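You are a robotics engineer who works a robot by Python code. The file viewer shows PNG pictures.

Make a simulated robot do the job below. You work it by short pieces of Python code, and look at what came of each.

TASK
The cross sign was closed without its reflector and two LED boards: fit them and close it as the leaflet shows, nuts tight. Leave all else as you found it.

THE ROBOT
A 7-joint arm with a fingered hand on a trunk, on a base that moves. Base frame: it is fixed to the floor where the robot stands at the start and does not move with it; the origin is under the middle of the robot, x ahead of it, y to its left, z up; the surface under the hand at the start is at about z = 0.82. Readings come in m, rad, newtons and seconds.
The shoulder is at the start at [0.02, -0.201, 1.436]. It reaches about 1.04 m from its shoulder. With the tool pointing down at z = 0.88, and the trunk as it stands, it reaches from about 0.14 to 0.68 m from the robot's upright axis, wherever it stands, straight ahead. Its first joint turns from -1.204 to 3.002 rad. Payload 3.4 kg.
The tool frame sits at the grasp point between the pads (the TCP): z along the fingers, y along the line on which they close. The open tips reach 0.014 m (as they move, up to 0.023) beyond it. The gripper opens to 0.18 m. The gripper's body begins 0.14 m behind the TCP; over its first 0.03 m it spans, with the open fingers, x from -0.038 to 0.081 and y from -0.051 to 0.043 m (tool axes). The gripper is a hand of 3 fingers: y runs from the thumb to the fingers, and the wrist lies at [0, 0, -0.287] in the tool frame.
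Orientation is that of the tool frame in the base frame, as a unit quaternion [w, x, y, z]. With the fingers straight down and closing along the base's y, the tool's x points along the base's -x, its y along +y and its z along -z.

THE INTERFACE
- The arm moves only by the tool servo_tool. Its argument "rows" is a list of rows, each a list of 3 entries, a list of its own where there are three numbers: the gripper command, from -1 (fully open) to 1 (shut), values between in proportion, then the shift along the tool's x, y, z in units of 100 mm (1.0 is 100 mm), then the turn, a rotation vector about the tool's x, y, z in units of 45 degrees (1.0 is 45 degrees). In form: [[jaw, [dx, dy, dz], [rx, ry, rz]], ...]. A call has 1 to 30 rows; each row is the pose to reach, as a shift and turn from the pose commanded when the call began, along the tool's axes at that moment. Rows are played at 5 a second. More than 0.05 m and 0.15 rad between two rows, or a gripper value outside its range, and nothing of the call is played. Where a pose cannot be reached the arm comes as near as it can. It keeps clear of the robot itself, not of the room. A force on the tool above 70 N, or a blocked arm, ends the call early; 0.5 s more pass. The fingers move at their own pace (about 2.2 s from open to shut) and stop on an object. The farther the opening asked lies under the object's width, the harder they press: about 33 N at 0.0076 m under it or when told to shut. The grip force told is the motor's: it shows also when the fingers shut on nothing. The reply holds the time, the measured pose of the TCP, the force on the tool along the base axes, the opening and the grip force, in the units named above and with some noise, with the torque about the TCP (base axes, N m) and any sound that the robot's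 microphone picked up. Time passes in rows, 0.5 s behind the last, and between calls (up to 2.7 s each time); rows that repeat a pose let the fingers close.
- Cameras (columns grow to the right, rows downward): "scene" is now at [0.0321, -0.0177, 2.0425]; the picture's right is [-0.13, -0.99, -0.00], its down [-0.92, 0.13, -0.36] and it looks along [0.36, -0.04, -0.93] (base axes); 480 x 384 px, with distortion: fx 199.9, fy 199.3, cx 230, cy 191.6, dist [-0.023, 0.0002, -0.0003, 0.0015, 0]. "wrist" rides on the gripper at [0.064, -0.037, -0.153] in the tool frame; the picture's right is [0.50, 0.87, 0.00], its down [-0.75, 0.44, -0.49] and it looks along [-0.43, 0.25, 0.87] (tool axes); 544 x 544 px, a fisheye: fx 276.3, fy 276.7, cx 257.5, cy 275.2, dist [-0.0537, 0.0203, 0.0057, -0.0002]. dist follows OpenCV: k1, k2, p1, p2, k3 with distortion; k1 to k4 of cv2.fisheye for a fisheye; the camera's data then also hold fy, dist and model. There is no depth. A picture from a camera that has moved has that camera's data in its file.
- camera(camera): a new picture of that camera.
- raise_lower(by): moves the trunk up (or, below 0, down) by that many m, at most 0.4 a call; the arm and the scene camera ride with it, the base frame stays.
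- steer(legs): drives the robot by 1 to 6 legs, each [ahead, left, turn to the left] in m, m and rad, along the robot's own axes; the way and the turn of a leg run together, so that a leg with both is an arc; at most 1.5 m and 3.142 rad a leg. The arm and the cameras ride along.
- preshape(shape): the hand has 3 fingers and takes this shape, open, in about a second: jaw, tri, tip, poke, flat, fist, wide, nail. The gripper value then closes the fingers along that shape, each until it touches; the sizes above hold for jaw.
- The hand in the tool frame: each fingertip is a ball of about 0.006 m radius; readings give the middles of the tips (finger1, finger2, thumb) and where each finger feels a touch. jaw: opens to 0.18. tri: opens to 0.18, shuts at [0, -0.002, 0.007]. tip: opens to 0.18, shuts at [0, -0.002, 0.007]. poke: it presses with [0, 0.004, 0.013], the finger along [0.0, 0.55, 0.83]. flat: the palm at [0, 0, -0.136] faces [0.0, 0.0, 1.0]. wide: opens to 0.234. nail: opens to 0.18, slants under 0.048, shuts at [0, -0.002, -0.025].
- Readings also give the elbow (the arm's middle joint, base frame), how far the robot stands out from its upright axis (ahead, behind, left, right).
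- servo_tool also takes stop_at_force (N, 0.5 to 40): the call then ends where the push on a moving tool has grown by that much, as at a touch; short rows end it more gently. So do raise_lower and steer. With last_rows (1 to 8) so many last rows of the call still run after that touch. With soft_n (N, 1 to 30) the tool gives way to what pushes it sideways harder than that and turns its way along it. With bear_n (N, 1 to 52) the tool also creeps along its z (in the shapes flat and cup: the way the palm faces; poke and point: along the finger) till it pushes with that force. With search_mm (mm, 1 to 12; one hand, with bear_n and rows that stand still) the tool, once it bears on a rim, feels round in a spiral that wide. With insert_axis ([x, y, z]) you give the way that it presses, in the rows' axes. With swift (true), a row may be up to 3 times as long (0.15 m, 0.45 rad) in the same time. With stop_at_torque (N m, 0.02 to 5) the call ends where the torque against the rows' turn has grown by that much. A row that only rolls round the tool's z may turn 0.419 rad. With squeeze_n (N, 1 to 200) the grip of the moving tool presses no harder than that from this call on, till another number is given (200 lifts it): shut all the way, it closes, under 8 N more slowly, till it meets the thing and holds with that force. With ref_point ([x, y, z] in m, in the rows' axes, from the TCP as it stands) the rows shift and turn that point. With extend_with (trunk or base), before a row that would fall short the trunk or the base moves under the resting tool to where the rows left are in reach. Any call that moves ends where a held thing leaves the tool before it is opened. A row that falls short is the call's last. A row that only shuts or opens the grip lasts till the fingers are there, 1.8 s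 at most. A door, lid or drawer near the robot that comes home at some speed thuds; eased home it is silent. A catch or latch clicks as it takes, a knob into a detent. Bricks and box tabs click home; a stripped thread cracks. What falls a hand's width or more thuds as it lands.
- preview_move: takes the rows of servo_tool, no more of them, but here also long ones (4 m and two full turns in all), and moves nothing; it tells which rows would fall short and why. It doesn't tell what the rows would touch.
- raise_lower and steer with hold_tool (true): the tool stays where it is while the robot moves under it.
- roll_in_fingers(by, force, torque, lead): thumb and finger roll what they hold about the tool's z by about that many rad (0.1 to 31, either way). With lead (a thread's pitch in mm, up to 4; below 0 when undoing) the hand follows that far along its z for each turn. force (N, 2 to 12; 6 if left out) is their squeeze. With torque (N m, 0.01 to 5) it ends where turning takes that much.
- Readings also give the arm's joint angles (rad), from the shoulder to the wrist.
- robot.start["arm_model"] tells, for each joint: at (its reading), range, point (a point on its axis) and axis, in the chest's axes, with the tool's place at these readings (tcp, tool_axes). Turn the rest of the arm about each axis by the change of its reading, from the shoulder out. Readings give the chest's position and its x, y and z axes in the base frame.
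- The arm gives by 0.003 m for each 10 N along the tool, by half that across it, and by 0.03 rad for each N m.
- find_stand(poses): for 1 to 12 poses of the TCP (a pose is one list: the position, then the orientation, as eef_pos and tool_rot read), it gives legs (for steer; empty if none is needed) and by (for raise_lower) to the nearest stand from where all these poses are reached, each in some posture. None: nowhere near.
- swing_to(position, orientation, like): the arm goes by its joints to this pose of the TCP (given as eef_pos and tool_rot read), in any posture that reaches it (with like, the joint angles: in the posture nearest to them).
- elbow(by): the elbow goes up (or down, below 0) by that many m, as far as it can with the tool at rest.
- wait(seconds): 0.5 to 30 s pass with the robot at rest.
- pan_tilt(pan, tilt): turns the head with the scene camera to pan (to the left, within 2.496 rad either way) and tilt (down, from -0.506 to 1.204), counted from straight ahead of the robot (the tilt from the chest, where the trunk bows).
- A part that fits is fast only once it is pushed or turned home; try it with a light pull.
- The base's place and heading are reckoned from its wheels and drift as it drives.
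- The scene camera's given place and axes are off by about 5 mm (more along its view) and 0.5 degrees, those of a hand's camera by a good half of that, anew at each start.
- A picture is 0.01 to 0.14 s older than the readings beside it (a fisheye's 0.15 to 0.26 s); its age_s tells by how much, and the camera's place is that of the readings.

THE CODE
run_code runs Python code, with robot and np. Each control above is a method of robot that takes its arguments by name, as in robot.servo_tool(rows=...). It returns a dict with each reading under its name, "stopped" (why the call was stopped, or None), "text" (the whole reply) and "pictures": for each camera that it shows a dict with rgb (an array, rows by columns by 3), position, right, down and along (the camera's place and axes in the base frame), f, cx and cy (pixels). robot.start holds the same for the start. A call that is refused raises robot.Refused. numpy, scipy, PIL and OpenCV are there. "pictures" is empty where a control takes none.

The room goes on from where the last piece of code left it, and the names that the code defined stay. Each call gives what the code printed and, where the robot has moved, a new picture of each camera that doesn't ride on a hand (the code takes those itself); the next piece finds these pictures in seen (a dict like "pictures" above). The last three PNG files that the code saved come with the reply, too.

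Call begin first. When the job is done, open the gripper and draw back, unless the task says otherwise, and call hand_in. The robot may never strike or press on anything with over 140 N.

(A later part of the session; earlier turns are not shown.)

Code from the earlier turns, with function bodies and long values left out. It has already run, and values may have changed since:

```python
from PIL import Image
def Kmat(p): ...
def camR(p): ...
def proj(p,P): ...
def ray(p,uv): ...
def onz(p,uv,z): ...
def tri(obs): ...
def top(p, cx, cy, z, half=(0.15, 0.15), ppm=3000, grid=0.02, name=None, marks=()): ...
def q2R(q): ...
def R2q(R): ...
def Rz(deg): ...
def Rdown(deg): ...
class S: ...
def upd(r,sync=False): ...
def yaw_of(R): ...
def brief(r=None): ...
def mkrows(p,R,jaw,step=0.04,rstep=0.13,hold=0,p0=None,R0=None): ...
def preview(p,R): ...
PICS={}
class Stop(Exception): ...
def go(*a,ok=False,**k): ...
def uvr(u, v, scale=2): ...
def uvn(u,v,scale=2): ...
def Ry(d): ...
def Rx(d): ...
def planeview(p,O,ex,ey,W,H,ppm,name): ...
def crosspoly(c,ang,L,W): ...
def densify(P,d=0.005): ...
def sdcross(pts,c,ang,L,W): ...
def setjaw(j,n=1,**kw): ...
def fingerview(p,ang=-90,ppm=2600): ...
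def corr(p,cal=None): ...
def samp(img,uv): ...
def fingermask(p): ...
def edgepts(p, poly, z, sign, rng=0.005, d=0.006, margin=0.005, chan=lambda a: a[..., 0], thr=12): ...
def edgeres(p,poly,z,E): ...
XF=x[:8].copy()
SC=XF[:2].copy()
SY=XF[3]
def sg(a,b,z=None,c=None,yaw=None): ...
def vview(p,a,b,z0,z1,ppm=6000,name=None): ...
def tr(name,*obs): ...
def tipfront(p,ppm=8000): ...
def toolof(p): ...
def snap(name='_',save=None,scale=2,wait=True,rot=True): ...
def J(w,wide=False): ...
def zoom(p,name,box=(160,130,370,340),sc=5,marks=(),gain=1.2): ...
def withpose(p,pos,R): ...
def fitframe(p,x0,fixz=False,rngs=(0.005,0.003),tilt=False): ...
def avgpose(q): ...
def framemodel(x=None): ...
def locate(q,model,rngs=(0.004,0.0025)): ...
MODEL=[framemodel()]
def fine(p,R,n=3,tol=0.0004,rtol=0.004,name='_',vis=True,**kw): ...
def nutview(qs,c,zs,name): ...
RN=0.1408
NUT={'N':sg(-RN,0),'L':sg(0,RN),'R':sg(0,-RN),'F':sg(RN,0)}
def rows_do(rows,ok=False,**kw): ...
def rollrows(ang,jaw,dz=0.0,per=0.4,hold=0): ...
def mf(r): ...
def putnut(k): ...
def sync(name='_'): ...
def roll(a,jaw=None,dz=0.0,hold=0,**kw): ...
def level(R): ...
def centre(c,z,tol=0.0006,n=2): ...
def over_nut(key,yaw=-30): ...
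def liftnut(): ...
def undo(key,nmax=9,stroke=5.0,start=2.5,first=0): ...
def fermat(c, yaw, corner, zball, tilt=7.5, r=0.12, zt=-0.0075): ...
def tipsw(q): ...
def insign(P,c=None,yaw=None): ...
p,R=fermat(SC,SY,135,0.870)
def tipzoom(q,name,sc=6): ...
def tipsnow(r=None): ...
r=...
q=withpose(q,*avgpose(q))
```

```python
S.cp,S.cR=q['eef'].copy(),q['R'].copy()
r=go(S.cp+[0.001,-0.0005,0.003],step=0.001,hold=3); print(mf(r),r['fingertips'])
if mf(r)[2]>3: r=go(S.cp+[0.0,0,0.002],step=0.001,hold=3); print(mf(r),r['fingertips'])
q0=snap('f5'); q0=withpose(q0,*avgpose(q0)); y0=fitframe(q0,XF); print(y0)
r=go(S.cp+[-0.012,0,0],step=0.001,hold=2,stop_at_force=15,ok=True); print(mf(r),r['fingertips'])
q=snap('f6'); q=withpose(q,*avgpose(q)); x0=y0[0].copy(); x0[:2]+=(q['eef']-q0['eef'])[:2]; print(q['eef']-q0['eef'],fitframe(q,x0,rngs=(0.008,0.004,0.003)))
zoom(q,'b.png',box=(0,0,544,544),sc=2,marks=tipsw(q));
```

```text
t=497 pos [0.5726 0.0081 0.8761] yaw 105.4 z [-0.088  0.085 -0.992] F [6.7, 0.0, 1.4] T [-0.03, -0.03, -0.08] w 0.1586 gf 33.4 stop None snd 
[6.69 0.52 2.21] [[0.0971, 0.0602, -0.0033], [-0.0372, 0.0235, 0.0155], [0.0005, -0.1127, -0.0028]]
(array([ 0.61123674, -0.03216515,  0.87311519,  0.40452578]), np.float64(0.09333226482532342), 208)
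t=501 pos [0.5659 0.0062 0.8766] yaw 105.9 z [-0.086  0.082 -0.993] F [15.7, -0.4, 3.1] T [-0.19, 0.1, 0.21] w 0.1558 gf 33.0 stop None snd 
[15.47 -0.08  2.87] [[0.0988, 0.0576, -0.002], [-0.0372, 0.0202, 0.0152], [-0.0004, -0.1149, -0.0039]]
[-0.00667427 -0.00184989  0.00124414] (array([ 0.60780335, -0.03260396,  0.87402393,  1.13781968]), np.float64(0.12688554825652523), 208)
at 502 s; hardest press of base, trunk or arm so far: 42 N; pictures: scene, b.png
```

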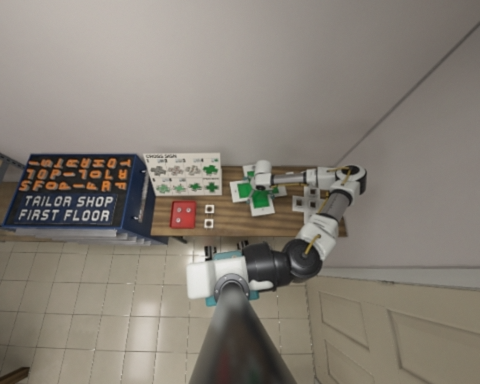

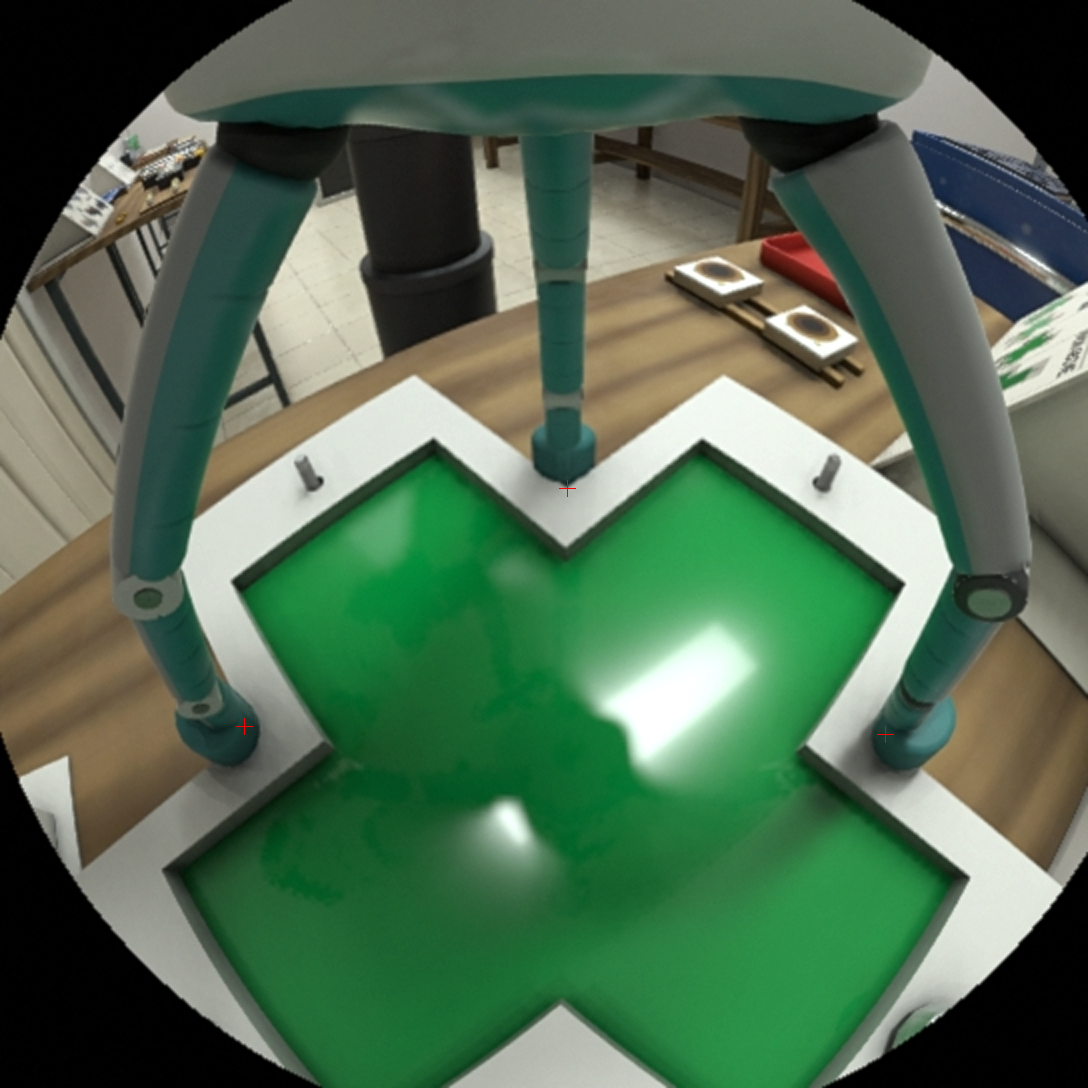

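```python
def signnow(name='_',prev=None):
    q=snap(name); q=withpose(q,*avgpose(q)); x0=S.sx.copy()
    if prev is not None: x0[:2]+=(q['eef']-prev)[:2]
    y=fitframe(q,x0,rngs=(0.008,0.004,0.003)); S.sx=y[0]; print('sign',np.round(y[0],4),y[1:]); return q
S.sx=np.array([0.6078,-0.0326,0.874,1.14])
r=go(S.cp+[-0.010,0,0.002],step=0.001,hold=2,stop_at_force=7,ok=True); print(mf(r),r['fingertips'])
q=signnow('f7',q['eef'])
zoom(q,'b.png',box=(0,0,544,544),sc=2,marks=tipsw(q));
```

```text
t=505 pos [0.5544 0.0064 0.8772] yaw 106.5 z [-0.088  0.083 -0.993] F [13.4, 0.0, -0.6] T [-0.07, 0.04, 0.43] w 0.1543 gf 32.8 stop None snd 
[13.44 -0.68 -0.49] [[0.0988, 0.0576, -0.002], [-0.037, 0.022, 0.0159], [0.0004, -0.1146, -0.0027]]
sign [ 0.5966 -0.0316  0.8731  1.7316] (np.float64(0.10959507995759928), 206)
at 505 s; hardest press of base, trunk or arm so far: 42 N; pictures: scene, b.png
```

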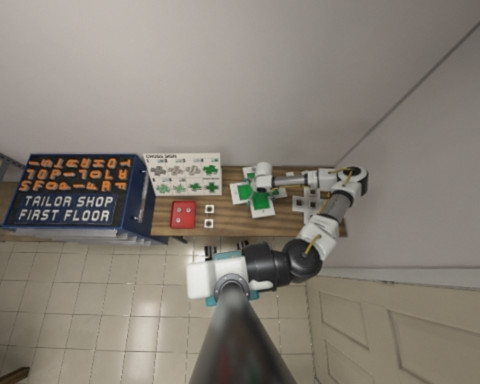

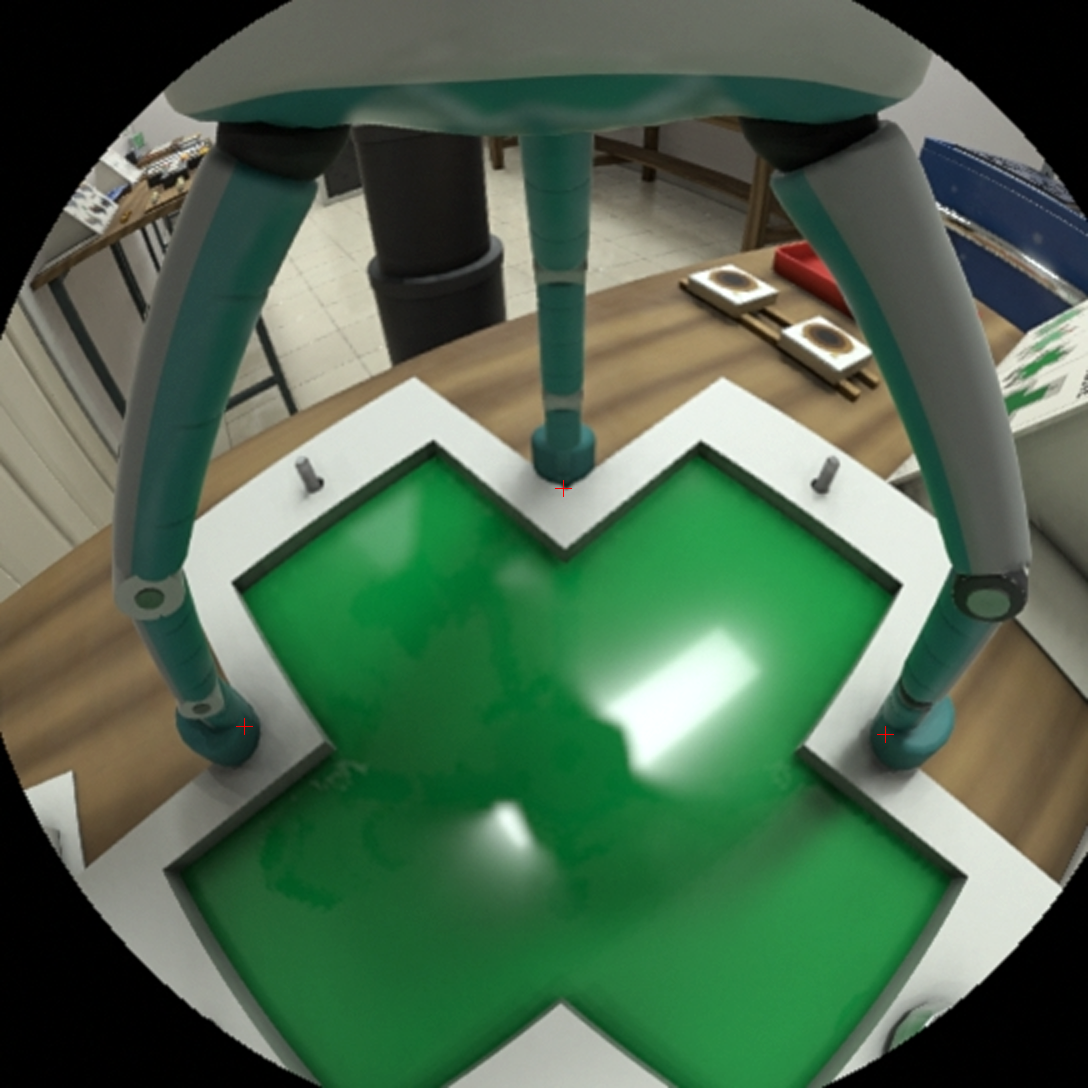

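```python
r=go(S.cp+[-0.029,0.002,0.0],step=0.002,hold=2,stop_at_force=8,ok=True); print(mf(r),r['fingertips'])
q=signnow('f8',q['eef'])
# relax the sideways load, then open
r=go(S.cp+[0.008,0,0.0],step=0.002,hold=3); print(mf(r),r['ft_torque'])
q=signnow('f9')
r=setjaw(1,4,squeeze_n=8); print(mf(r),r['fingertips'])
r=setjaw(-1,3); print(mf(r),r['fingertips'],r.get('touch'))
q=signnow('f10'); print(np.round(insign(tipsw(q),S.sx,S.sx[3]),4))
r=go(S.cp+[0,0,0.03],step=0.003,stop_at_force=4)
r=go(S.cp+[0,0,0.05],hold=1)
q=signnow('f11'); zoom(q,'b.png',box=(0,0,544,544),sc=2);
```

```text
t=508 pos [5.321e-01 7.000e-04 8.800e-01] yaw 106.1 z [-0.077  0.077 -0.994] F [-13.1, -17.9, 12.1] T [-0.45, 0.35, 0.24] w 0.0864 gf 32.9 stop stopped in row 11: the force on the tool changed by as much as was asked; the commanded pose now lies on the row's line, as far along as the tool got snd 
[-13.1 -17.9  12.1] [[0.0887, 0.0432, 0.0048], [-0.0405, 0.0093, 0.0084], [0.0001, -0.0176, 0.0012]]
sign [ 0.5844 -0.0323  0.8626  0.2487] (np.float64(0.3784762007250869), 60)
t=511 pos [ 0.5378 -0.0011  0.8792] yaw 105.4 z [-0.113  0.068 -0.991] F [-17.5, -16.1, 13.9] T [-0.39, 0.41, 0.07] w 0.0843 gf 33.3 stop None snd 
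[-16.65 -16.32  15.31] [-0.39, 0.41, 0.07]
sign [ 0.5845 -0.0269  0.8741  1.3179] (np.float64(0.10773277036052643), 216)
[-13.57 -18.31  15.77] [[0.0843, 0.05, 0.0023], [-0.0483, 0.022, 0.0083], [0.0011, -0.0437, 0.0067]]
[-0.55 -2.1   0.99] [[0.1074, 0.0609, -0.0106], [-0.1075, 0.0616, -0.0107], [-0.0002, -0.1257, -0.0091]] None
sign [ 0.5861 -0.0258  0.873   1.0313] (np.float64(0.13046696427853363), 267)
[[-0.0778 -0.0998  0.881 ]
 [-0.1259  0.1083  0.9048]
 [ 0.08    0.0467  0.8855]]
t=520 pos [0.5468 0.0066 0.9067] yaw 105.6 z [-0.096  0.088 -0.991] F [-0.2, -0.3, 0.3] T [0.03, 0.0, 0.0] w 0.2333 gf 0.0 stop None snd 
t=521 pos [0.5478 0.0078 0.9532] yaw 105.6 z [-0.096  0.088 -0.991] F [0.6, 0.0, 0.3] T [0.06, -0.03, 0.01] w 0.2333 gf 0.0 stop None snd 
sign [ 0.5855 -0.0256  0.8728  0.9109] (np.float64(0.09666934304726776), 334)
at 522 s; hardest press of base, trunk or arm so far: 42 N; pictures: scene, b.png
```

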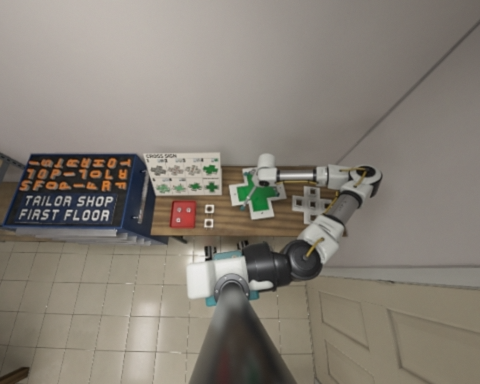

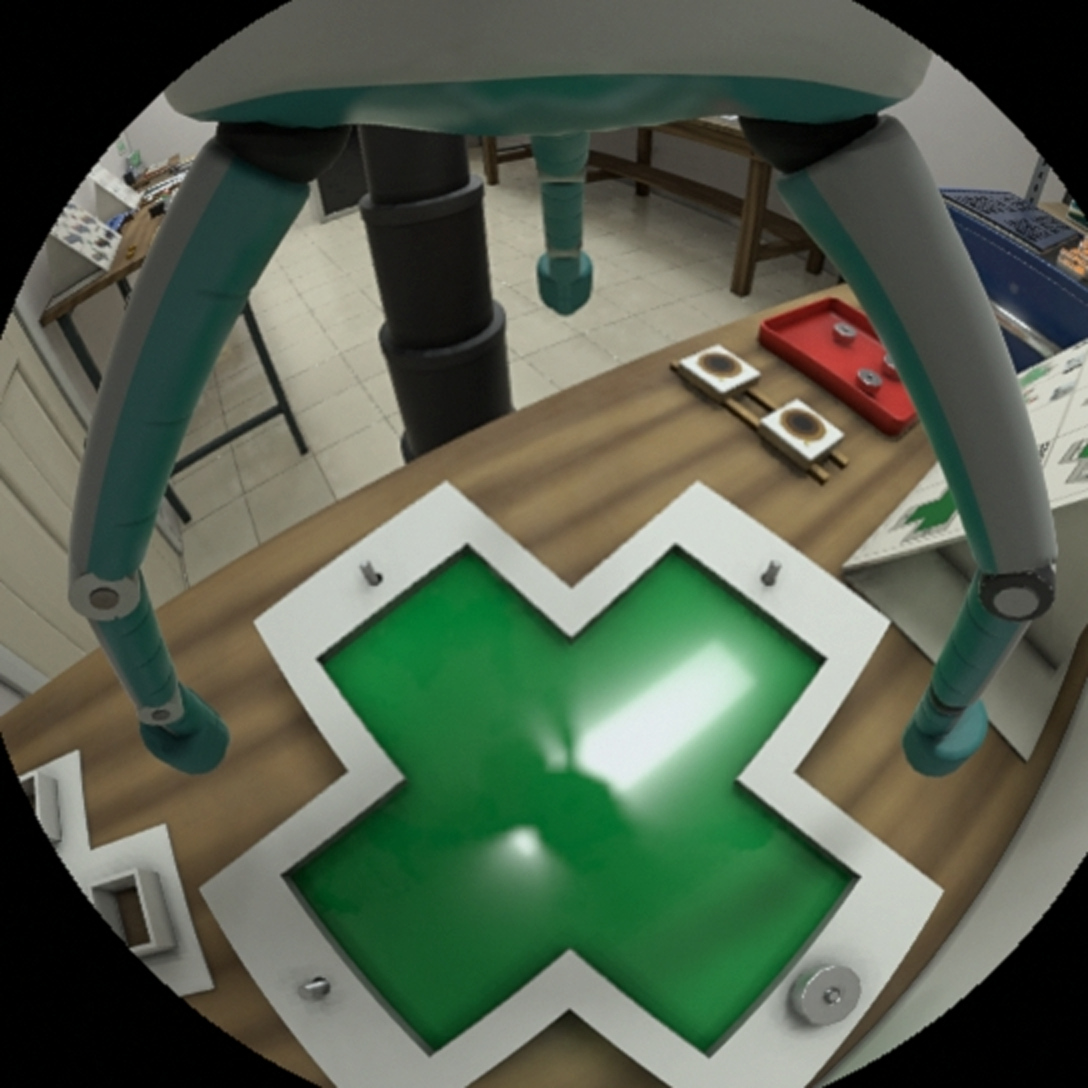

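```python
XF0=XF.copy()
def setsign(y):
    global SC,SY,NUT
    XF[:2]=y[:2]; XF[3]=y[3]; SC=XF[:2].copy(); SY=XF[3]; MODEL[0]=framemodel()
    NUT={'N':sg(-RN,0),'L':sg(0,RN),'R':sg(0,-RN),'F':sg(RN,0)}
setsign(S.sx)
go([0.58,-0.02,0.98],Rdown(60))
upd(robot.preshape(shape='tip')); setjaw(-1,1,squeeze_n=10)
def pullpose(a,z):
    R=Rz(SY)@Ry(10)@Rdown(-90); return sg(a,0,z)-R@np.array([0,0.048,0.007]),R
go([0.6,-0.02,0.97],Rdown(-30),quiet=True)
p,R=pullpose(0.085,0.93); go(p,R)
p,R=pullpose(0.085,0.892); go(p,R,step=0.01,hold=1)
q=fine(p,R,n=1,name='p1'); print(np.round(insign(tipsw(q)),4))
p,R=pullpose(0.085,0.860); r=go(p,R,step=0.003,stop_at_force=3,hold=1); print(r.get('touch'))
q=sync('p2'); print(np.round(insign(tipsw(q)),4)); zoom(q,'b.png',box=(0,0,544,544),sc=2);
```

```text
t=524 pos [ 0.5881 -0.0134  0.9741] yaw 59.3 z [-0.018  0.011 -1.   ] F [0.0, 1.3, 0.5] T [-0.02, 0.02, 0.01] w 0.2333 gf 0.2 stop None snd 
t=530 pos [ 0.633  -0.0198  0.9375] yaw -89.7 z [-0.196  0.009 -0.981] F [0.7, 0.7, 0.6] T [-0.01, -0.01, 0.01] w 0.1796 gf 0.1 stop None snd 
t=532 pos [ 0.6307 -0.0188  0.901 ] yaw -89.5 z [-0.197  0.007 -0.98 ] F [-0.4, 0.0, -0.1] T [0.0, -0.01, -0.01] w 0.1796 gf 0.1 stop None snd 
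fine 1 err mm [-0.84 -0.3   0.39] mrad [-6.6  1.7  0.6] (array([ 0.1, -0.2, -1.3, -0.5,  1.1, -1.8]), 0.11, 323)
[[ 0.0859  0.0849  0.892 ]
 [ 0.086  -0.0839  0.8901]
 [-0.0566 -0.      0.9163]]
t=536 pos [ 0.6234 -0.0252  0.8758] yaw -89.1 z [-0.173 -0.006 -0.985] F [0.4, 0.3, 0.1] T [0.0, 0.02, -0.01] w 0.1796 gf 0.2 stop None snd 
None
[[ 8.430e-02  8.450e-02  8.597e-01]
 [ 8.440e-02 -8.430e-02  8.592e-01]
 [-5.820e-02 -1.000e-04  8.851e-01]]
at 536 s; hardest press of base, trunk or arm so far: 42 N; pictures: scene, b.png
```

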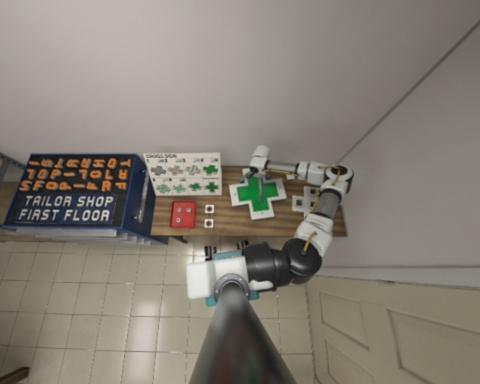

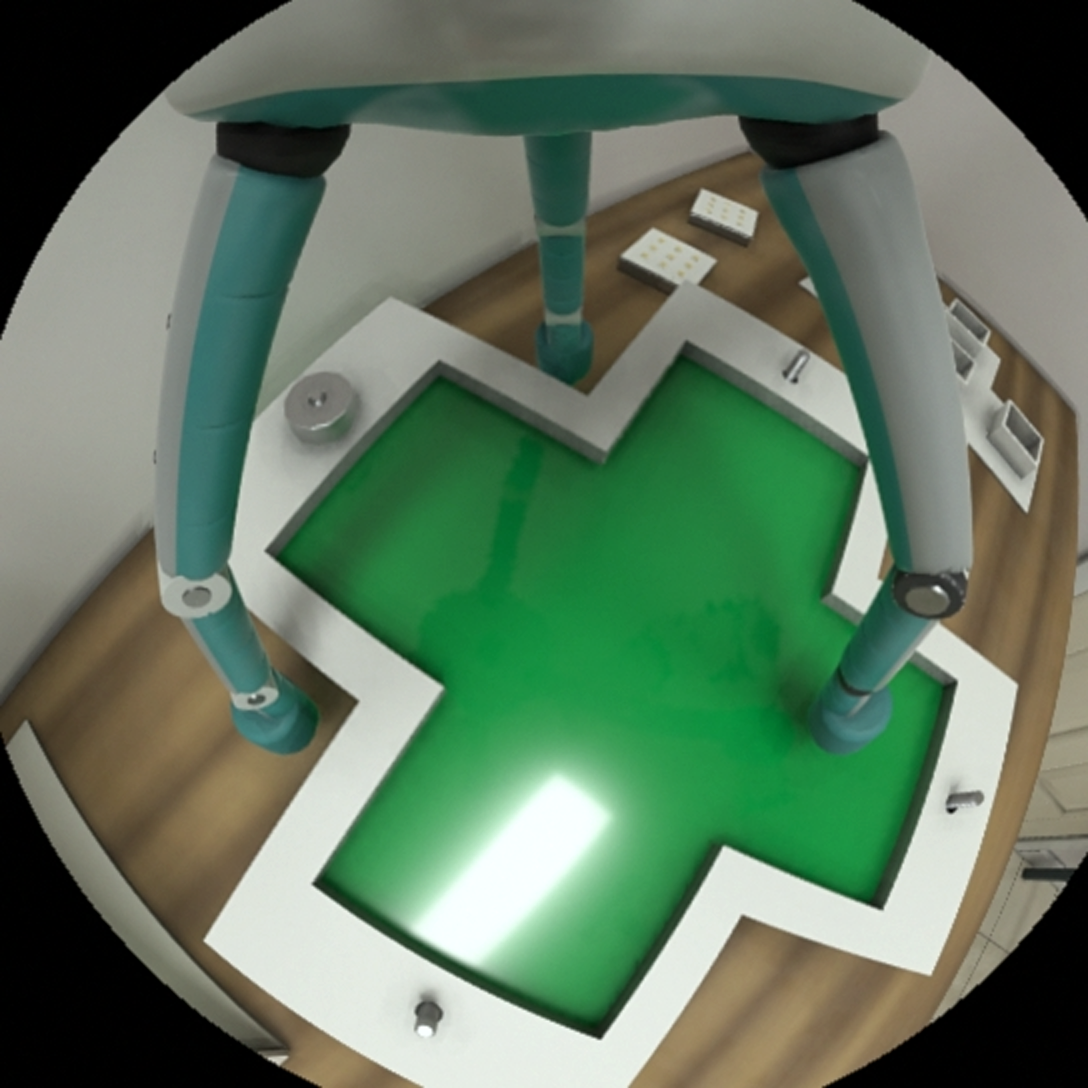

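```python
S.sx=XF[:4].copy()
for i in range(6):
    d=min(0.012,S.sx[0]-0.5675+(0.008 if i==0 else 0))
    if d<0.0015: break
    r=go(S.cp+[-d,0,0],step=0.002,hold=2,stop_at_force=20); print(mf(r),r['fingertips'])
    S.sx[0]-=d/2 if i>0 else 0
    q=signnow('p3')
r=go(S.cp+[0.016,0,0],step=0.003,hold=2); print(mf(r),r.get('touch'))
r=go(S.cp+[0.004,0,0.035],step=0.004,stop_at_force=4)
go([0.58,-0.03,0.97],Rdown(-60),hold=2); q=signnow('p4'); a=S.sx.copy()
go([0.57,-0.03,0.97],Rdown(-30),hold=2); q=signnow('p5'); setsign((a+S.sx)/2)
zoom(q,'b.png',box=(0,0,544,544),sc=2,marks=[[*NUT[k],0.873] for k in NUT]);
```

```text
t=538 pos [ 0.6116 -0.0259  0.8755] yaw -89.1 z [-0.173 -0.006 -0.985] F [0.6, 0.0, -0.2] T [0.0, -0.01, -0.01] w 0.1796 gf 0.0 stop None snd 
[ 0.8  -0.29 -0.17] [[0.0843, 0.0493, 0.0067], [-0.083, 0.0487, 0.0073], [-0.0003, -0.0966, 0.0072]]
sign [ 0.5852 -0.0256  0.8732  0.992 ] (np.float64(0.15882252067538516), 279)
t=541 pos [ 0.6075 -0.0255  0.8763] yaw -89.3 z [-0.165 -0.002 -0.986] F [11.9, -0.1, -1.1] T [-0.01, -0.1, -0.08] w 0.1797 gf 0.1 stop None snd 
[12.12  0.   -2.15] [[0.0841, 0.0505, 0.0069], [-0.0841, 0.0514, 0.0069], [-0.0003, -0.0966, 0.0072]]
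sign [ 0.5832 -0.0249  0.8735  1.0453] (np.float64(0.15396069483859934), 282)
t=544 pos [ 0.5936 -0.0245  0.8771] yaw -89.1 z [-0.162 -0.005 -0.987] F [12.6, -0.4, -1.5] T [-0.02, -0.13, -0.04] w 0.1793 gf 0.1 stop None snd 
[12.58 -0.28 -1.38] [[0.0842, 0.0483, 0.0069], [-0.0842, 0.049, 0.0071], [-0.0003, -0.0966, 0.0072]]
sign [ 0.5724 -0.0252  0.874   1.3544] (np.float64(0.15044051116023974), 278)
t=546 pos [ 0.5903 -0.0252  0.8764] yaw -89.2 z [-0.158 -0.007 -0.987] F [14.6, 0.1, -1.2] T [0.0, -0.13, 0.01] w 0.1795 gf 0.0 stop None snd 
[13.81  0.35 -0.98] [[0.0836, 0.0483, 0.0076], [-0.083, 0.0485, 0.0065], [-0.0003, -0.0966, 0.0072]]
sign [ 0.5686 -0.0264  0.8728  1.2921] (np.float64(0.15085357841703476), 278)
t=548 pos [ 0.5978 -0.026   0.8751] yaw -89.2 z [-0.172 -0.01  -0.985] F [0.0, -0.3, -0.2] T [0.02, -0.02, 0.0] w 0.1795 gf 0.1 stop None snd 
[ 0.37  0.06 -0.14] None
t=550 pos [ 0.6036 -0.025   0.9094] yaw -89.2 z [-0.172 -0.01  -0.985] F [-0.5, -0.4, 0.5] T [-0.02, -0.02, -0.02] w 0.1794 gf 0.1 stop None snd 
t=552 pos [ 0.5804 -0.0311  0.9702] yaw -59.9 z [-0.001  0.003 -1.   ] F [-0.3, -1.1, 0.2] T [0.03, 0.01, 0.03] w 0.1794 gf 0.0 stop None snd 
sign [ 0.568  -0.0255  0.8732  1.3501] (np.float64(0.09592989642894346), 327)
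t=554 pos [ 0.5695 -0.0298  0.97  ] yaw -29.9 z [ 0.004 -0.001 -1.   ] F [0.3, 0.0, -0.2] T [-0.01, 0.03, -0.01] w 0.1794 gf 0.1 stop None snd 
sign [ 0.5685 -0.0252  0.8731  1.3079] (np.float64(0.14140576498381083), 323)
at 554 s; hardest press of base, trunk or arm so far: 42 N; pictures: scene, b.png
```

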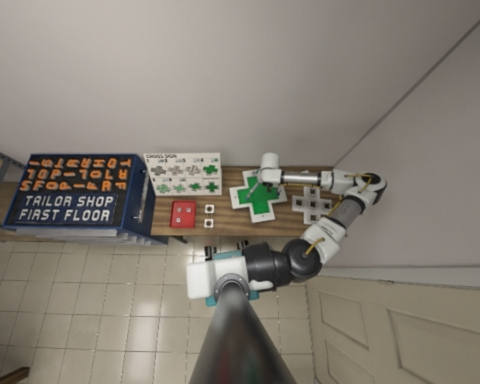

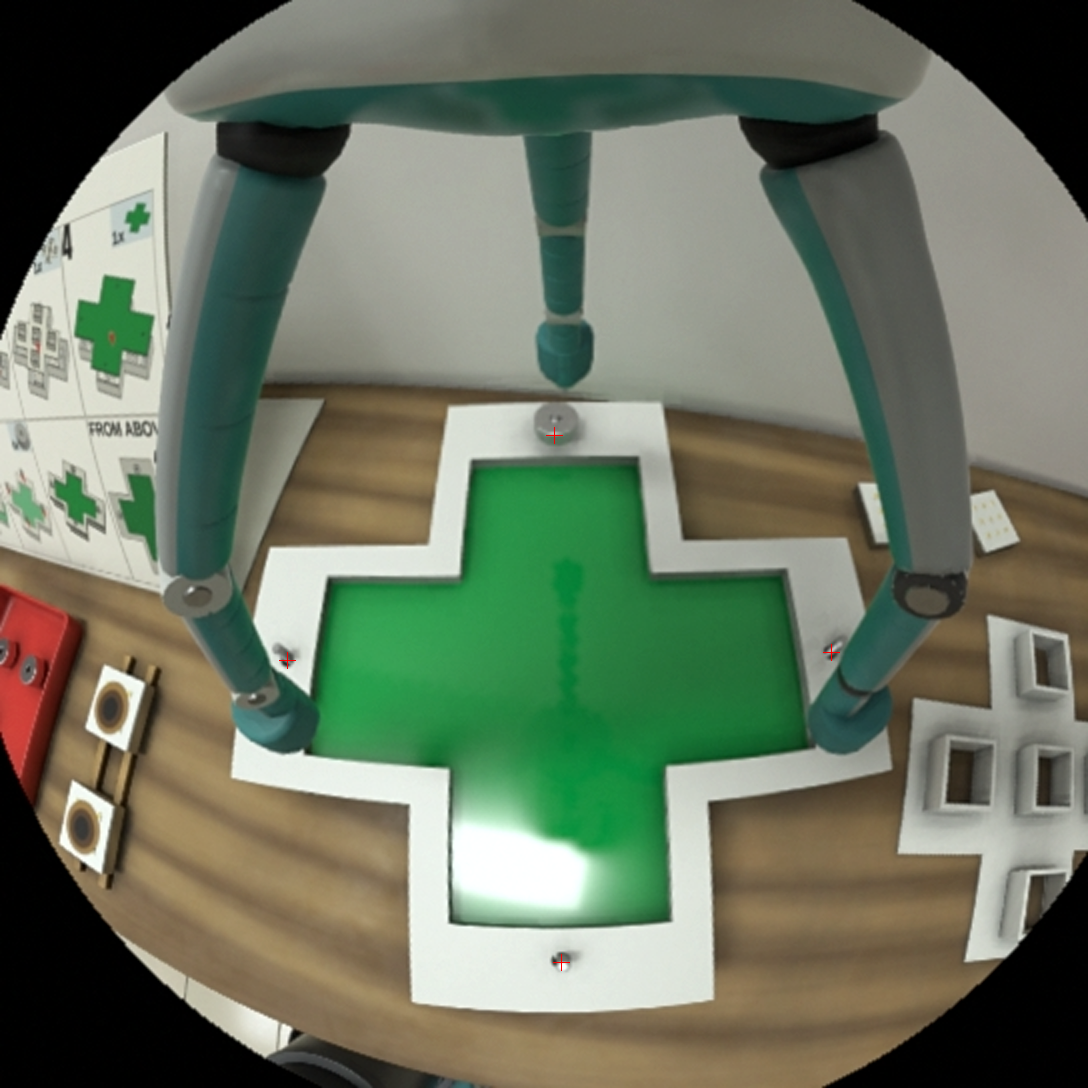

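```python
setjaw(J(0.036),2)
go([0.67,-0.022,0.95],Rdown(-37),hold=1); print(S.last['stands out'][0]+0.14)
go([*NUT['F'],0.95],step=0.005,stop_at_force=3,hold=1); print(S.last['stands out'][0]+0.14,S.last['joint angles'])
go([*NUT['F'],0.908],step=0.005,stop_at_force=3,hold=1)
q=centre(NUT['F'],0.908)
nutview([q],NUT['F'],[0.885,0.886,0.887],'a.png')
r=go([*NUT['F'],0.8905],step=0.004,stop_at_force=3,hold=1)
q=centre(NUT['F'],0.8905); zoom(q,'b.png',marks=[[*NUT['F'],0.886]])
for a in (0.7,0.7,0.6):
    r=roll(a,stop_at_force=3,hold=1); print(yaw_of(S.cR),r['stands out'][0]+0.14,r['joint angles'][6],mf(r))
q=sync('nf');nutview([q],NUT['F'],[0.885,0.886,0.887],'c.png')
```

```text
t=558 pos [ 0.6711 -0.0243  0.9498] yaw -36.8 z [ 0.003  0.001 -1.   ] F [-0.4, 0.2, 0.1] T [0.0, 0.0, 0.01] w 0.0363 gf 0.2 stop None snd 
0.743
t=561 pos [ 0.7077 -0.0224  0.9504] yaw -36.7 z [ 0.002 -0.001 -1.   ] F [-1.4, 0.7, -0.7] T [0.01, 0.03, -0.02] w 0.0363 gf 0.0 stop None snd 
0.78 [1.4, 0.812, -1.805, 1.778, 1.365, -1.248, 0.087]
t=563 pos [ 0.7097 -0.0237  0.9098] yaw -36.8 z [ 0.004  0.001 -1.   ] F [0.4, -0.2, 0.0] T [0.0, 0.02, -0.01] w 0.0363 gf 0.1 stop None snd 
centre 1 [-0.21 -0.44 -0.31] (0.1, 183)
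t=566 pos [ 0.7053 -0.0226  0.8899] yaw -36.7 z [ 0.004  0.001 -1.   ] F [0.0, -0.2, -0.5] T [-0.02, 0.0, 0.05] w 0.0363 gf 0.0 stop None snd 
centre 2 [0.47 0.27 0.22] (0.15, 157)
-76.93128202615027 0.763 0.757 [ 1.2 -0.6  0.4]
-117.03786646241215 0.772 1.449 [-0.7 -0.3  0.2]
-151.41533552398403 0.78 2.046 [0.5 0.4 0.1]
at 572 s; hardest press of base, trunk or arm so far: 42 N; pictures: scene, a.png, b.png, c.png
```

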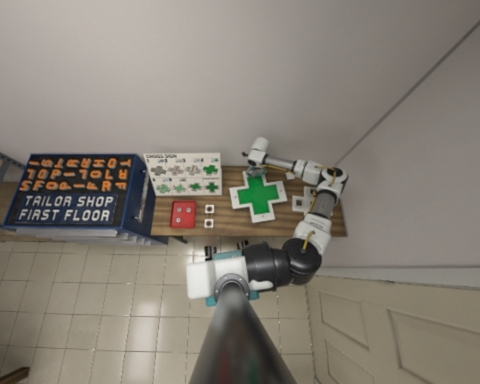

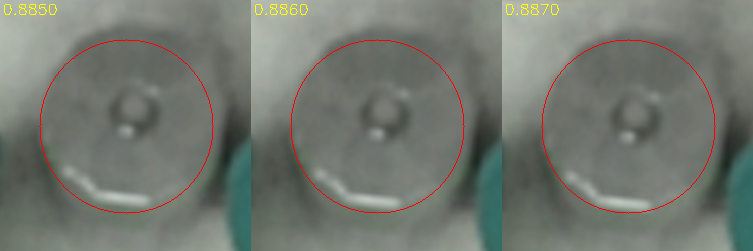

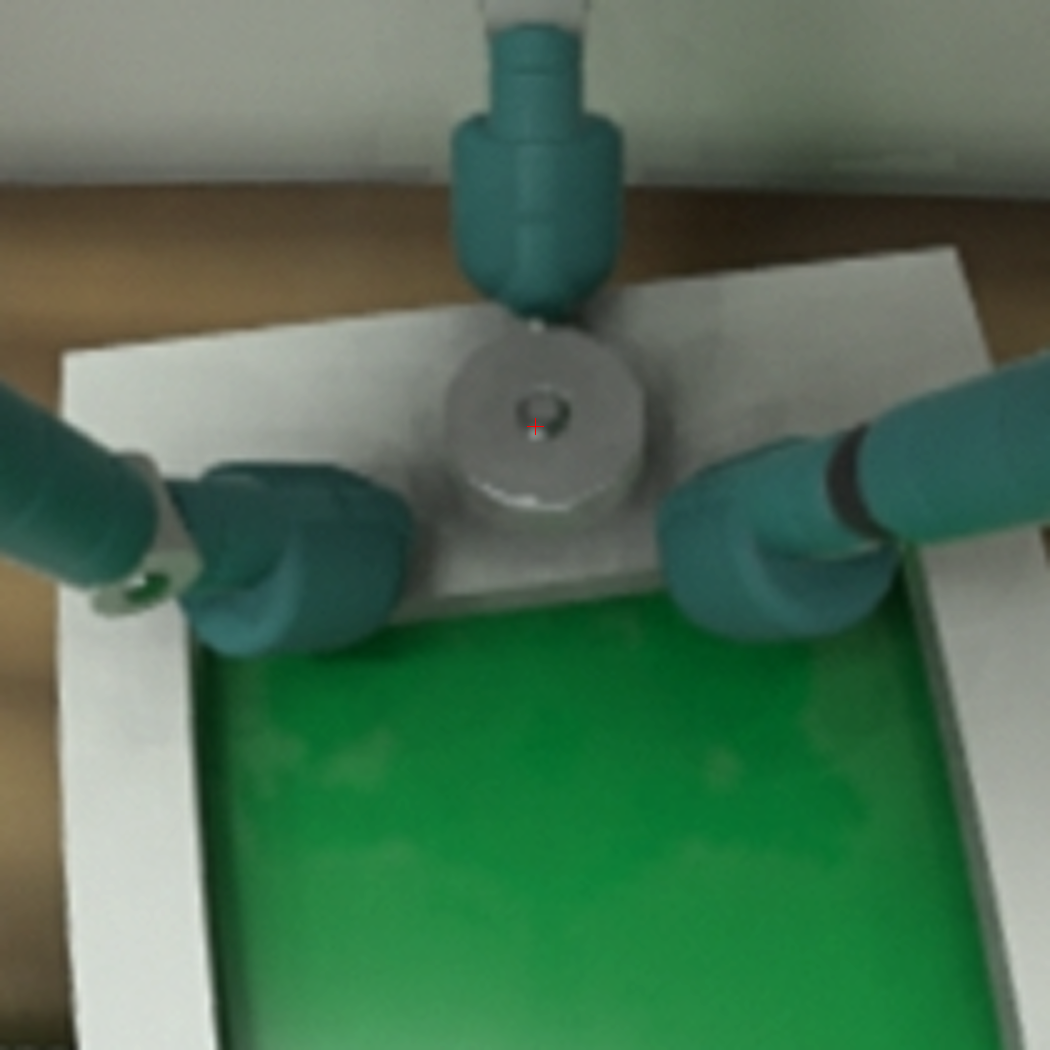

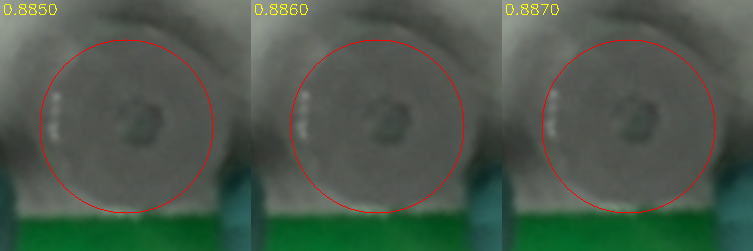

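```python
NUT['F']=NUT['F']+[0.001,-0.0011]
r=roll(-3.9,stop_at_force=3,hold=1); print(yaw_of(S.cR),r['stands out'][0]+0.14,r['joint angles'][6],mf(r))
ok=undo('F',stroke=3.9,start=2.0,nmax=10); print(ok)
nutview([PICS['u0'],PICS['u1']],NUT['F'],[0.888,0.890,0.892,0.894,0.896],'b.png')
```

```text
71.70451034173507 0.782 -1.803 [0.6 0.4 0.4]
centre 1 [ 0.24 -0.68  0.09] (0.12, 263)
0 turns 0.62 w 0.021 F [-0.31 -0.32 -0.45] T [-0.02, -0.01, -0.03] q7 -1.906 elb [0.4595, -0.2296, 1.352]
centre 1 [ 0.81 -0.37  0.34] (0.12, 259)
1 turns 1.24 w 0.0226 F [-0.13 -1.33  0.02] T [-0.01, 0.01, -0.04] q7 -1.902 elb [0.4591, -0.2312, 1.3533]
centre 1 [0.05 0.85 0.4 ] (0.12, 259)
2 turns 1.86 w 0.021 F [0.4  0.66 0.06] T [0.0, 0.01, -0.06] q7 -1.902 elb [0.4558, -0.231, 1.357]
centre 1 [ 0.81 -0.06 -0.49] (0.12, 260)
3 turns 2.48 w 0.021 F [ 1.69  2.05 -0.52] T [0.04, -0.01, 0.0] q7 -1.906 elb [0.4595, -0.233, 1.3559]
centre 1 [-0.59  0.03 -0.21] (0.12, 259)
4 turns 3.10 w 0.0227 F [-0.4  -0.77  1.1 ] T [0.04, 0.03, -0.01] q7 -1.899 elb [0.4599, -0.2323, 1.3561]
centre 0 [ 0.48 -0.51  0.45] (0.12, 254)
5 turns 3.72 w 0.0234 F [ 1.48  0.59 -0.03] T [0.04, -0.01, -0.03] q7 -1.902 elb [0.4626, -0.2291, 1.3592]
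  pull True [ 0.2  0.2 -0.1] [ 1.08  0.37 -0.52] 0.0231
centre 1 [0.65 0.2  0.52] (0.12, 260)
6 turns 4.34 w 0.0222 F [ 0.9   1.85 -0.19] T [0.03, -0.01, 0.0] q7 -1.909 elb [0.4595, -0.23, 1.3589]
  pull False [ 0.3 -0.2  7.3] [-0.12  0.61 -0.67] 0.0222
True
at 646 s; hardest press of base, trunk or arm so far: 42 N; pictures: scene, b.png
```

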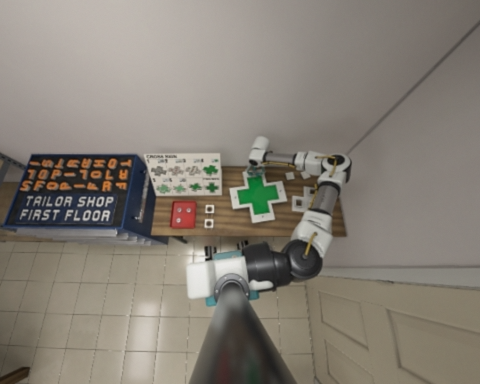

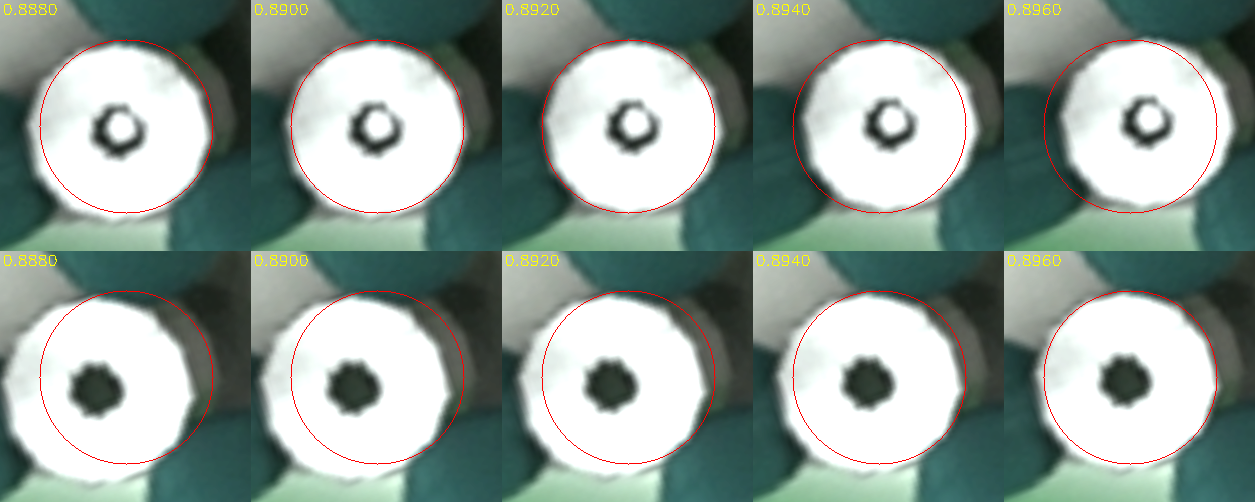

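```python
r=go(S.cp+[0,0,0.012],step=0.002,stop_at_force=5,hold=1)
go(S.cp+[0,0,0.03],step=0.015,quiet=True)
go([0.6,0.0,0.96],quiet=True)
roll(-S.last['joint angles'][6]*0.9)
assert 0.018<S.last['width']<0.026
putnut(3)
go([0.49,0.44,0.97],Rdown(30),jaw=-1,hold=3); q=snap('tray3','b.png')
q=withpose(q,*avgpose(q))
top(q,0.52,0.47,0.845,half=(0.2,0.25),ppm=2500,grid=0.02,name='c.png');
print(S.last['joint angles'])
```

```text
t=648 pos [ 0.7092 -0.0236  0.9127] yaw 77.5 z [ 0.003 -0.    -1.   ] F [-0.4, 0.3, -1.1] T [-0.01, -0.03, 0.01] w 0.0223 gf 10.0 stop None snd 
t=657 pos [0.4724 0.4193 0.8537] yaw -8.0 z [ 0.  0. -1.] F [0.2, 0.1, -0.5] T [-0.03, 0.02, 0.02] w 0.0233 gf 10.0 stop None snd 
t=660 pos [0.4727 0.4192 0.8396] yaw -8.0 z [ 0.     0.002 -1.   ] F [-0.3, 0.0, -0.6] T [0.0, 0.01, 0.02] w 0.0237 gf 9.9 stop stopped in row 10: the force on the tool changed by as much as was asked; the commanded pose now lies on the row's line, as far along as the tool got snd 
[[0.0111, 0.0057, 0.0067], [-0.0094, 0.0067, 0.0055], [0.0016, -0.0126, 0.0058]]
t=664 pos [0.4721 0.42   0.9179] yaw -8.0 z [ 0.     0.002 -1.   ] F [0.1, 0.6, 0.7] T [0.0, 0.04, -0.01] w 0.036 gf 0.1 stop None snd 
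t=667 pos [0.4901 0.4413 0.9682] yaw 29.7 z [ 0.  0. -1.] F [-0.4, -0.9, 0.2] T [0.0, 0.0, -0.03] w 0.1798 gf 0.0 stop None snd 
[1.306, -0.103, -1.806, 1.791, 1.264, -1.435, -0.141]
at 668 s; hardest press of base, trunk or arm so far: 42 N; pictures: scene, a.png, b.png, c.png
```

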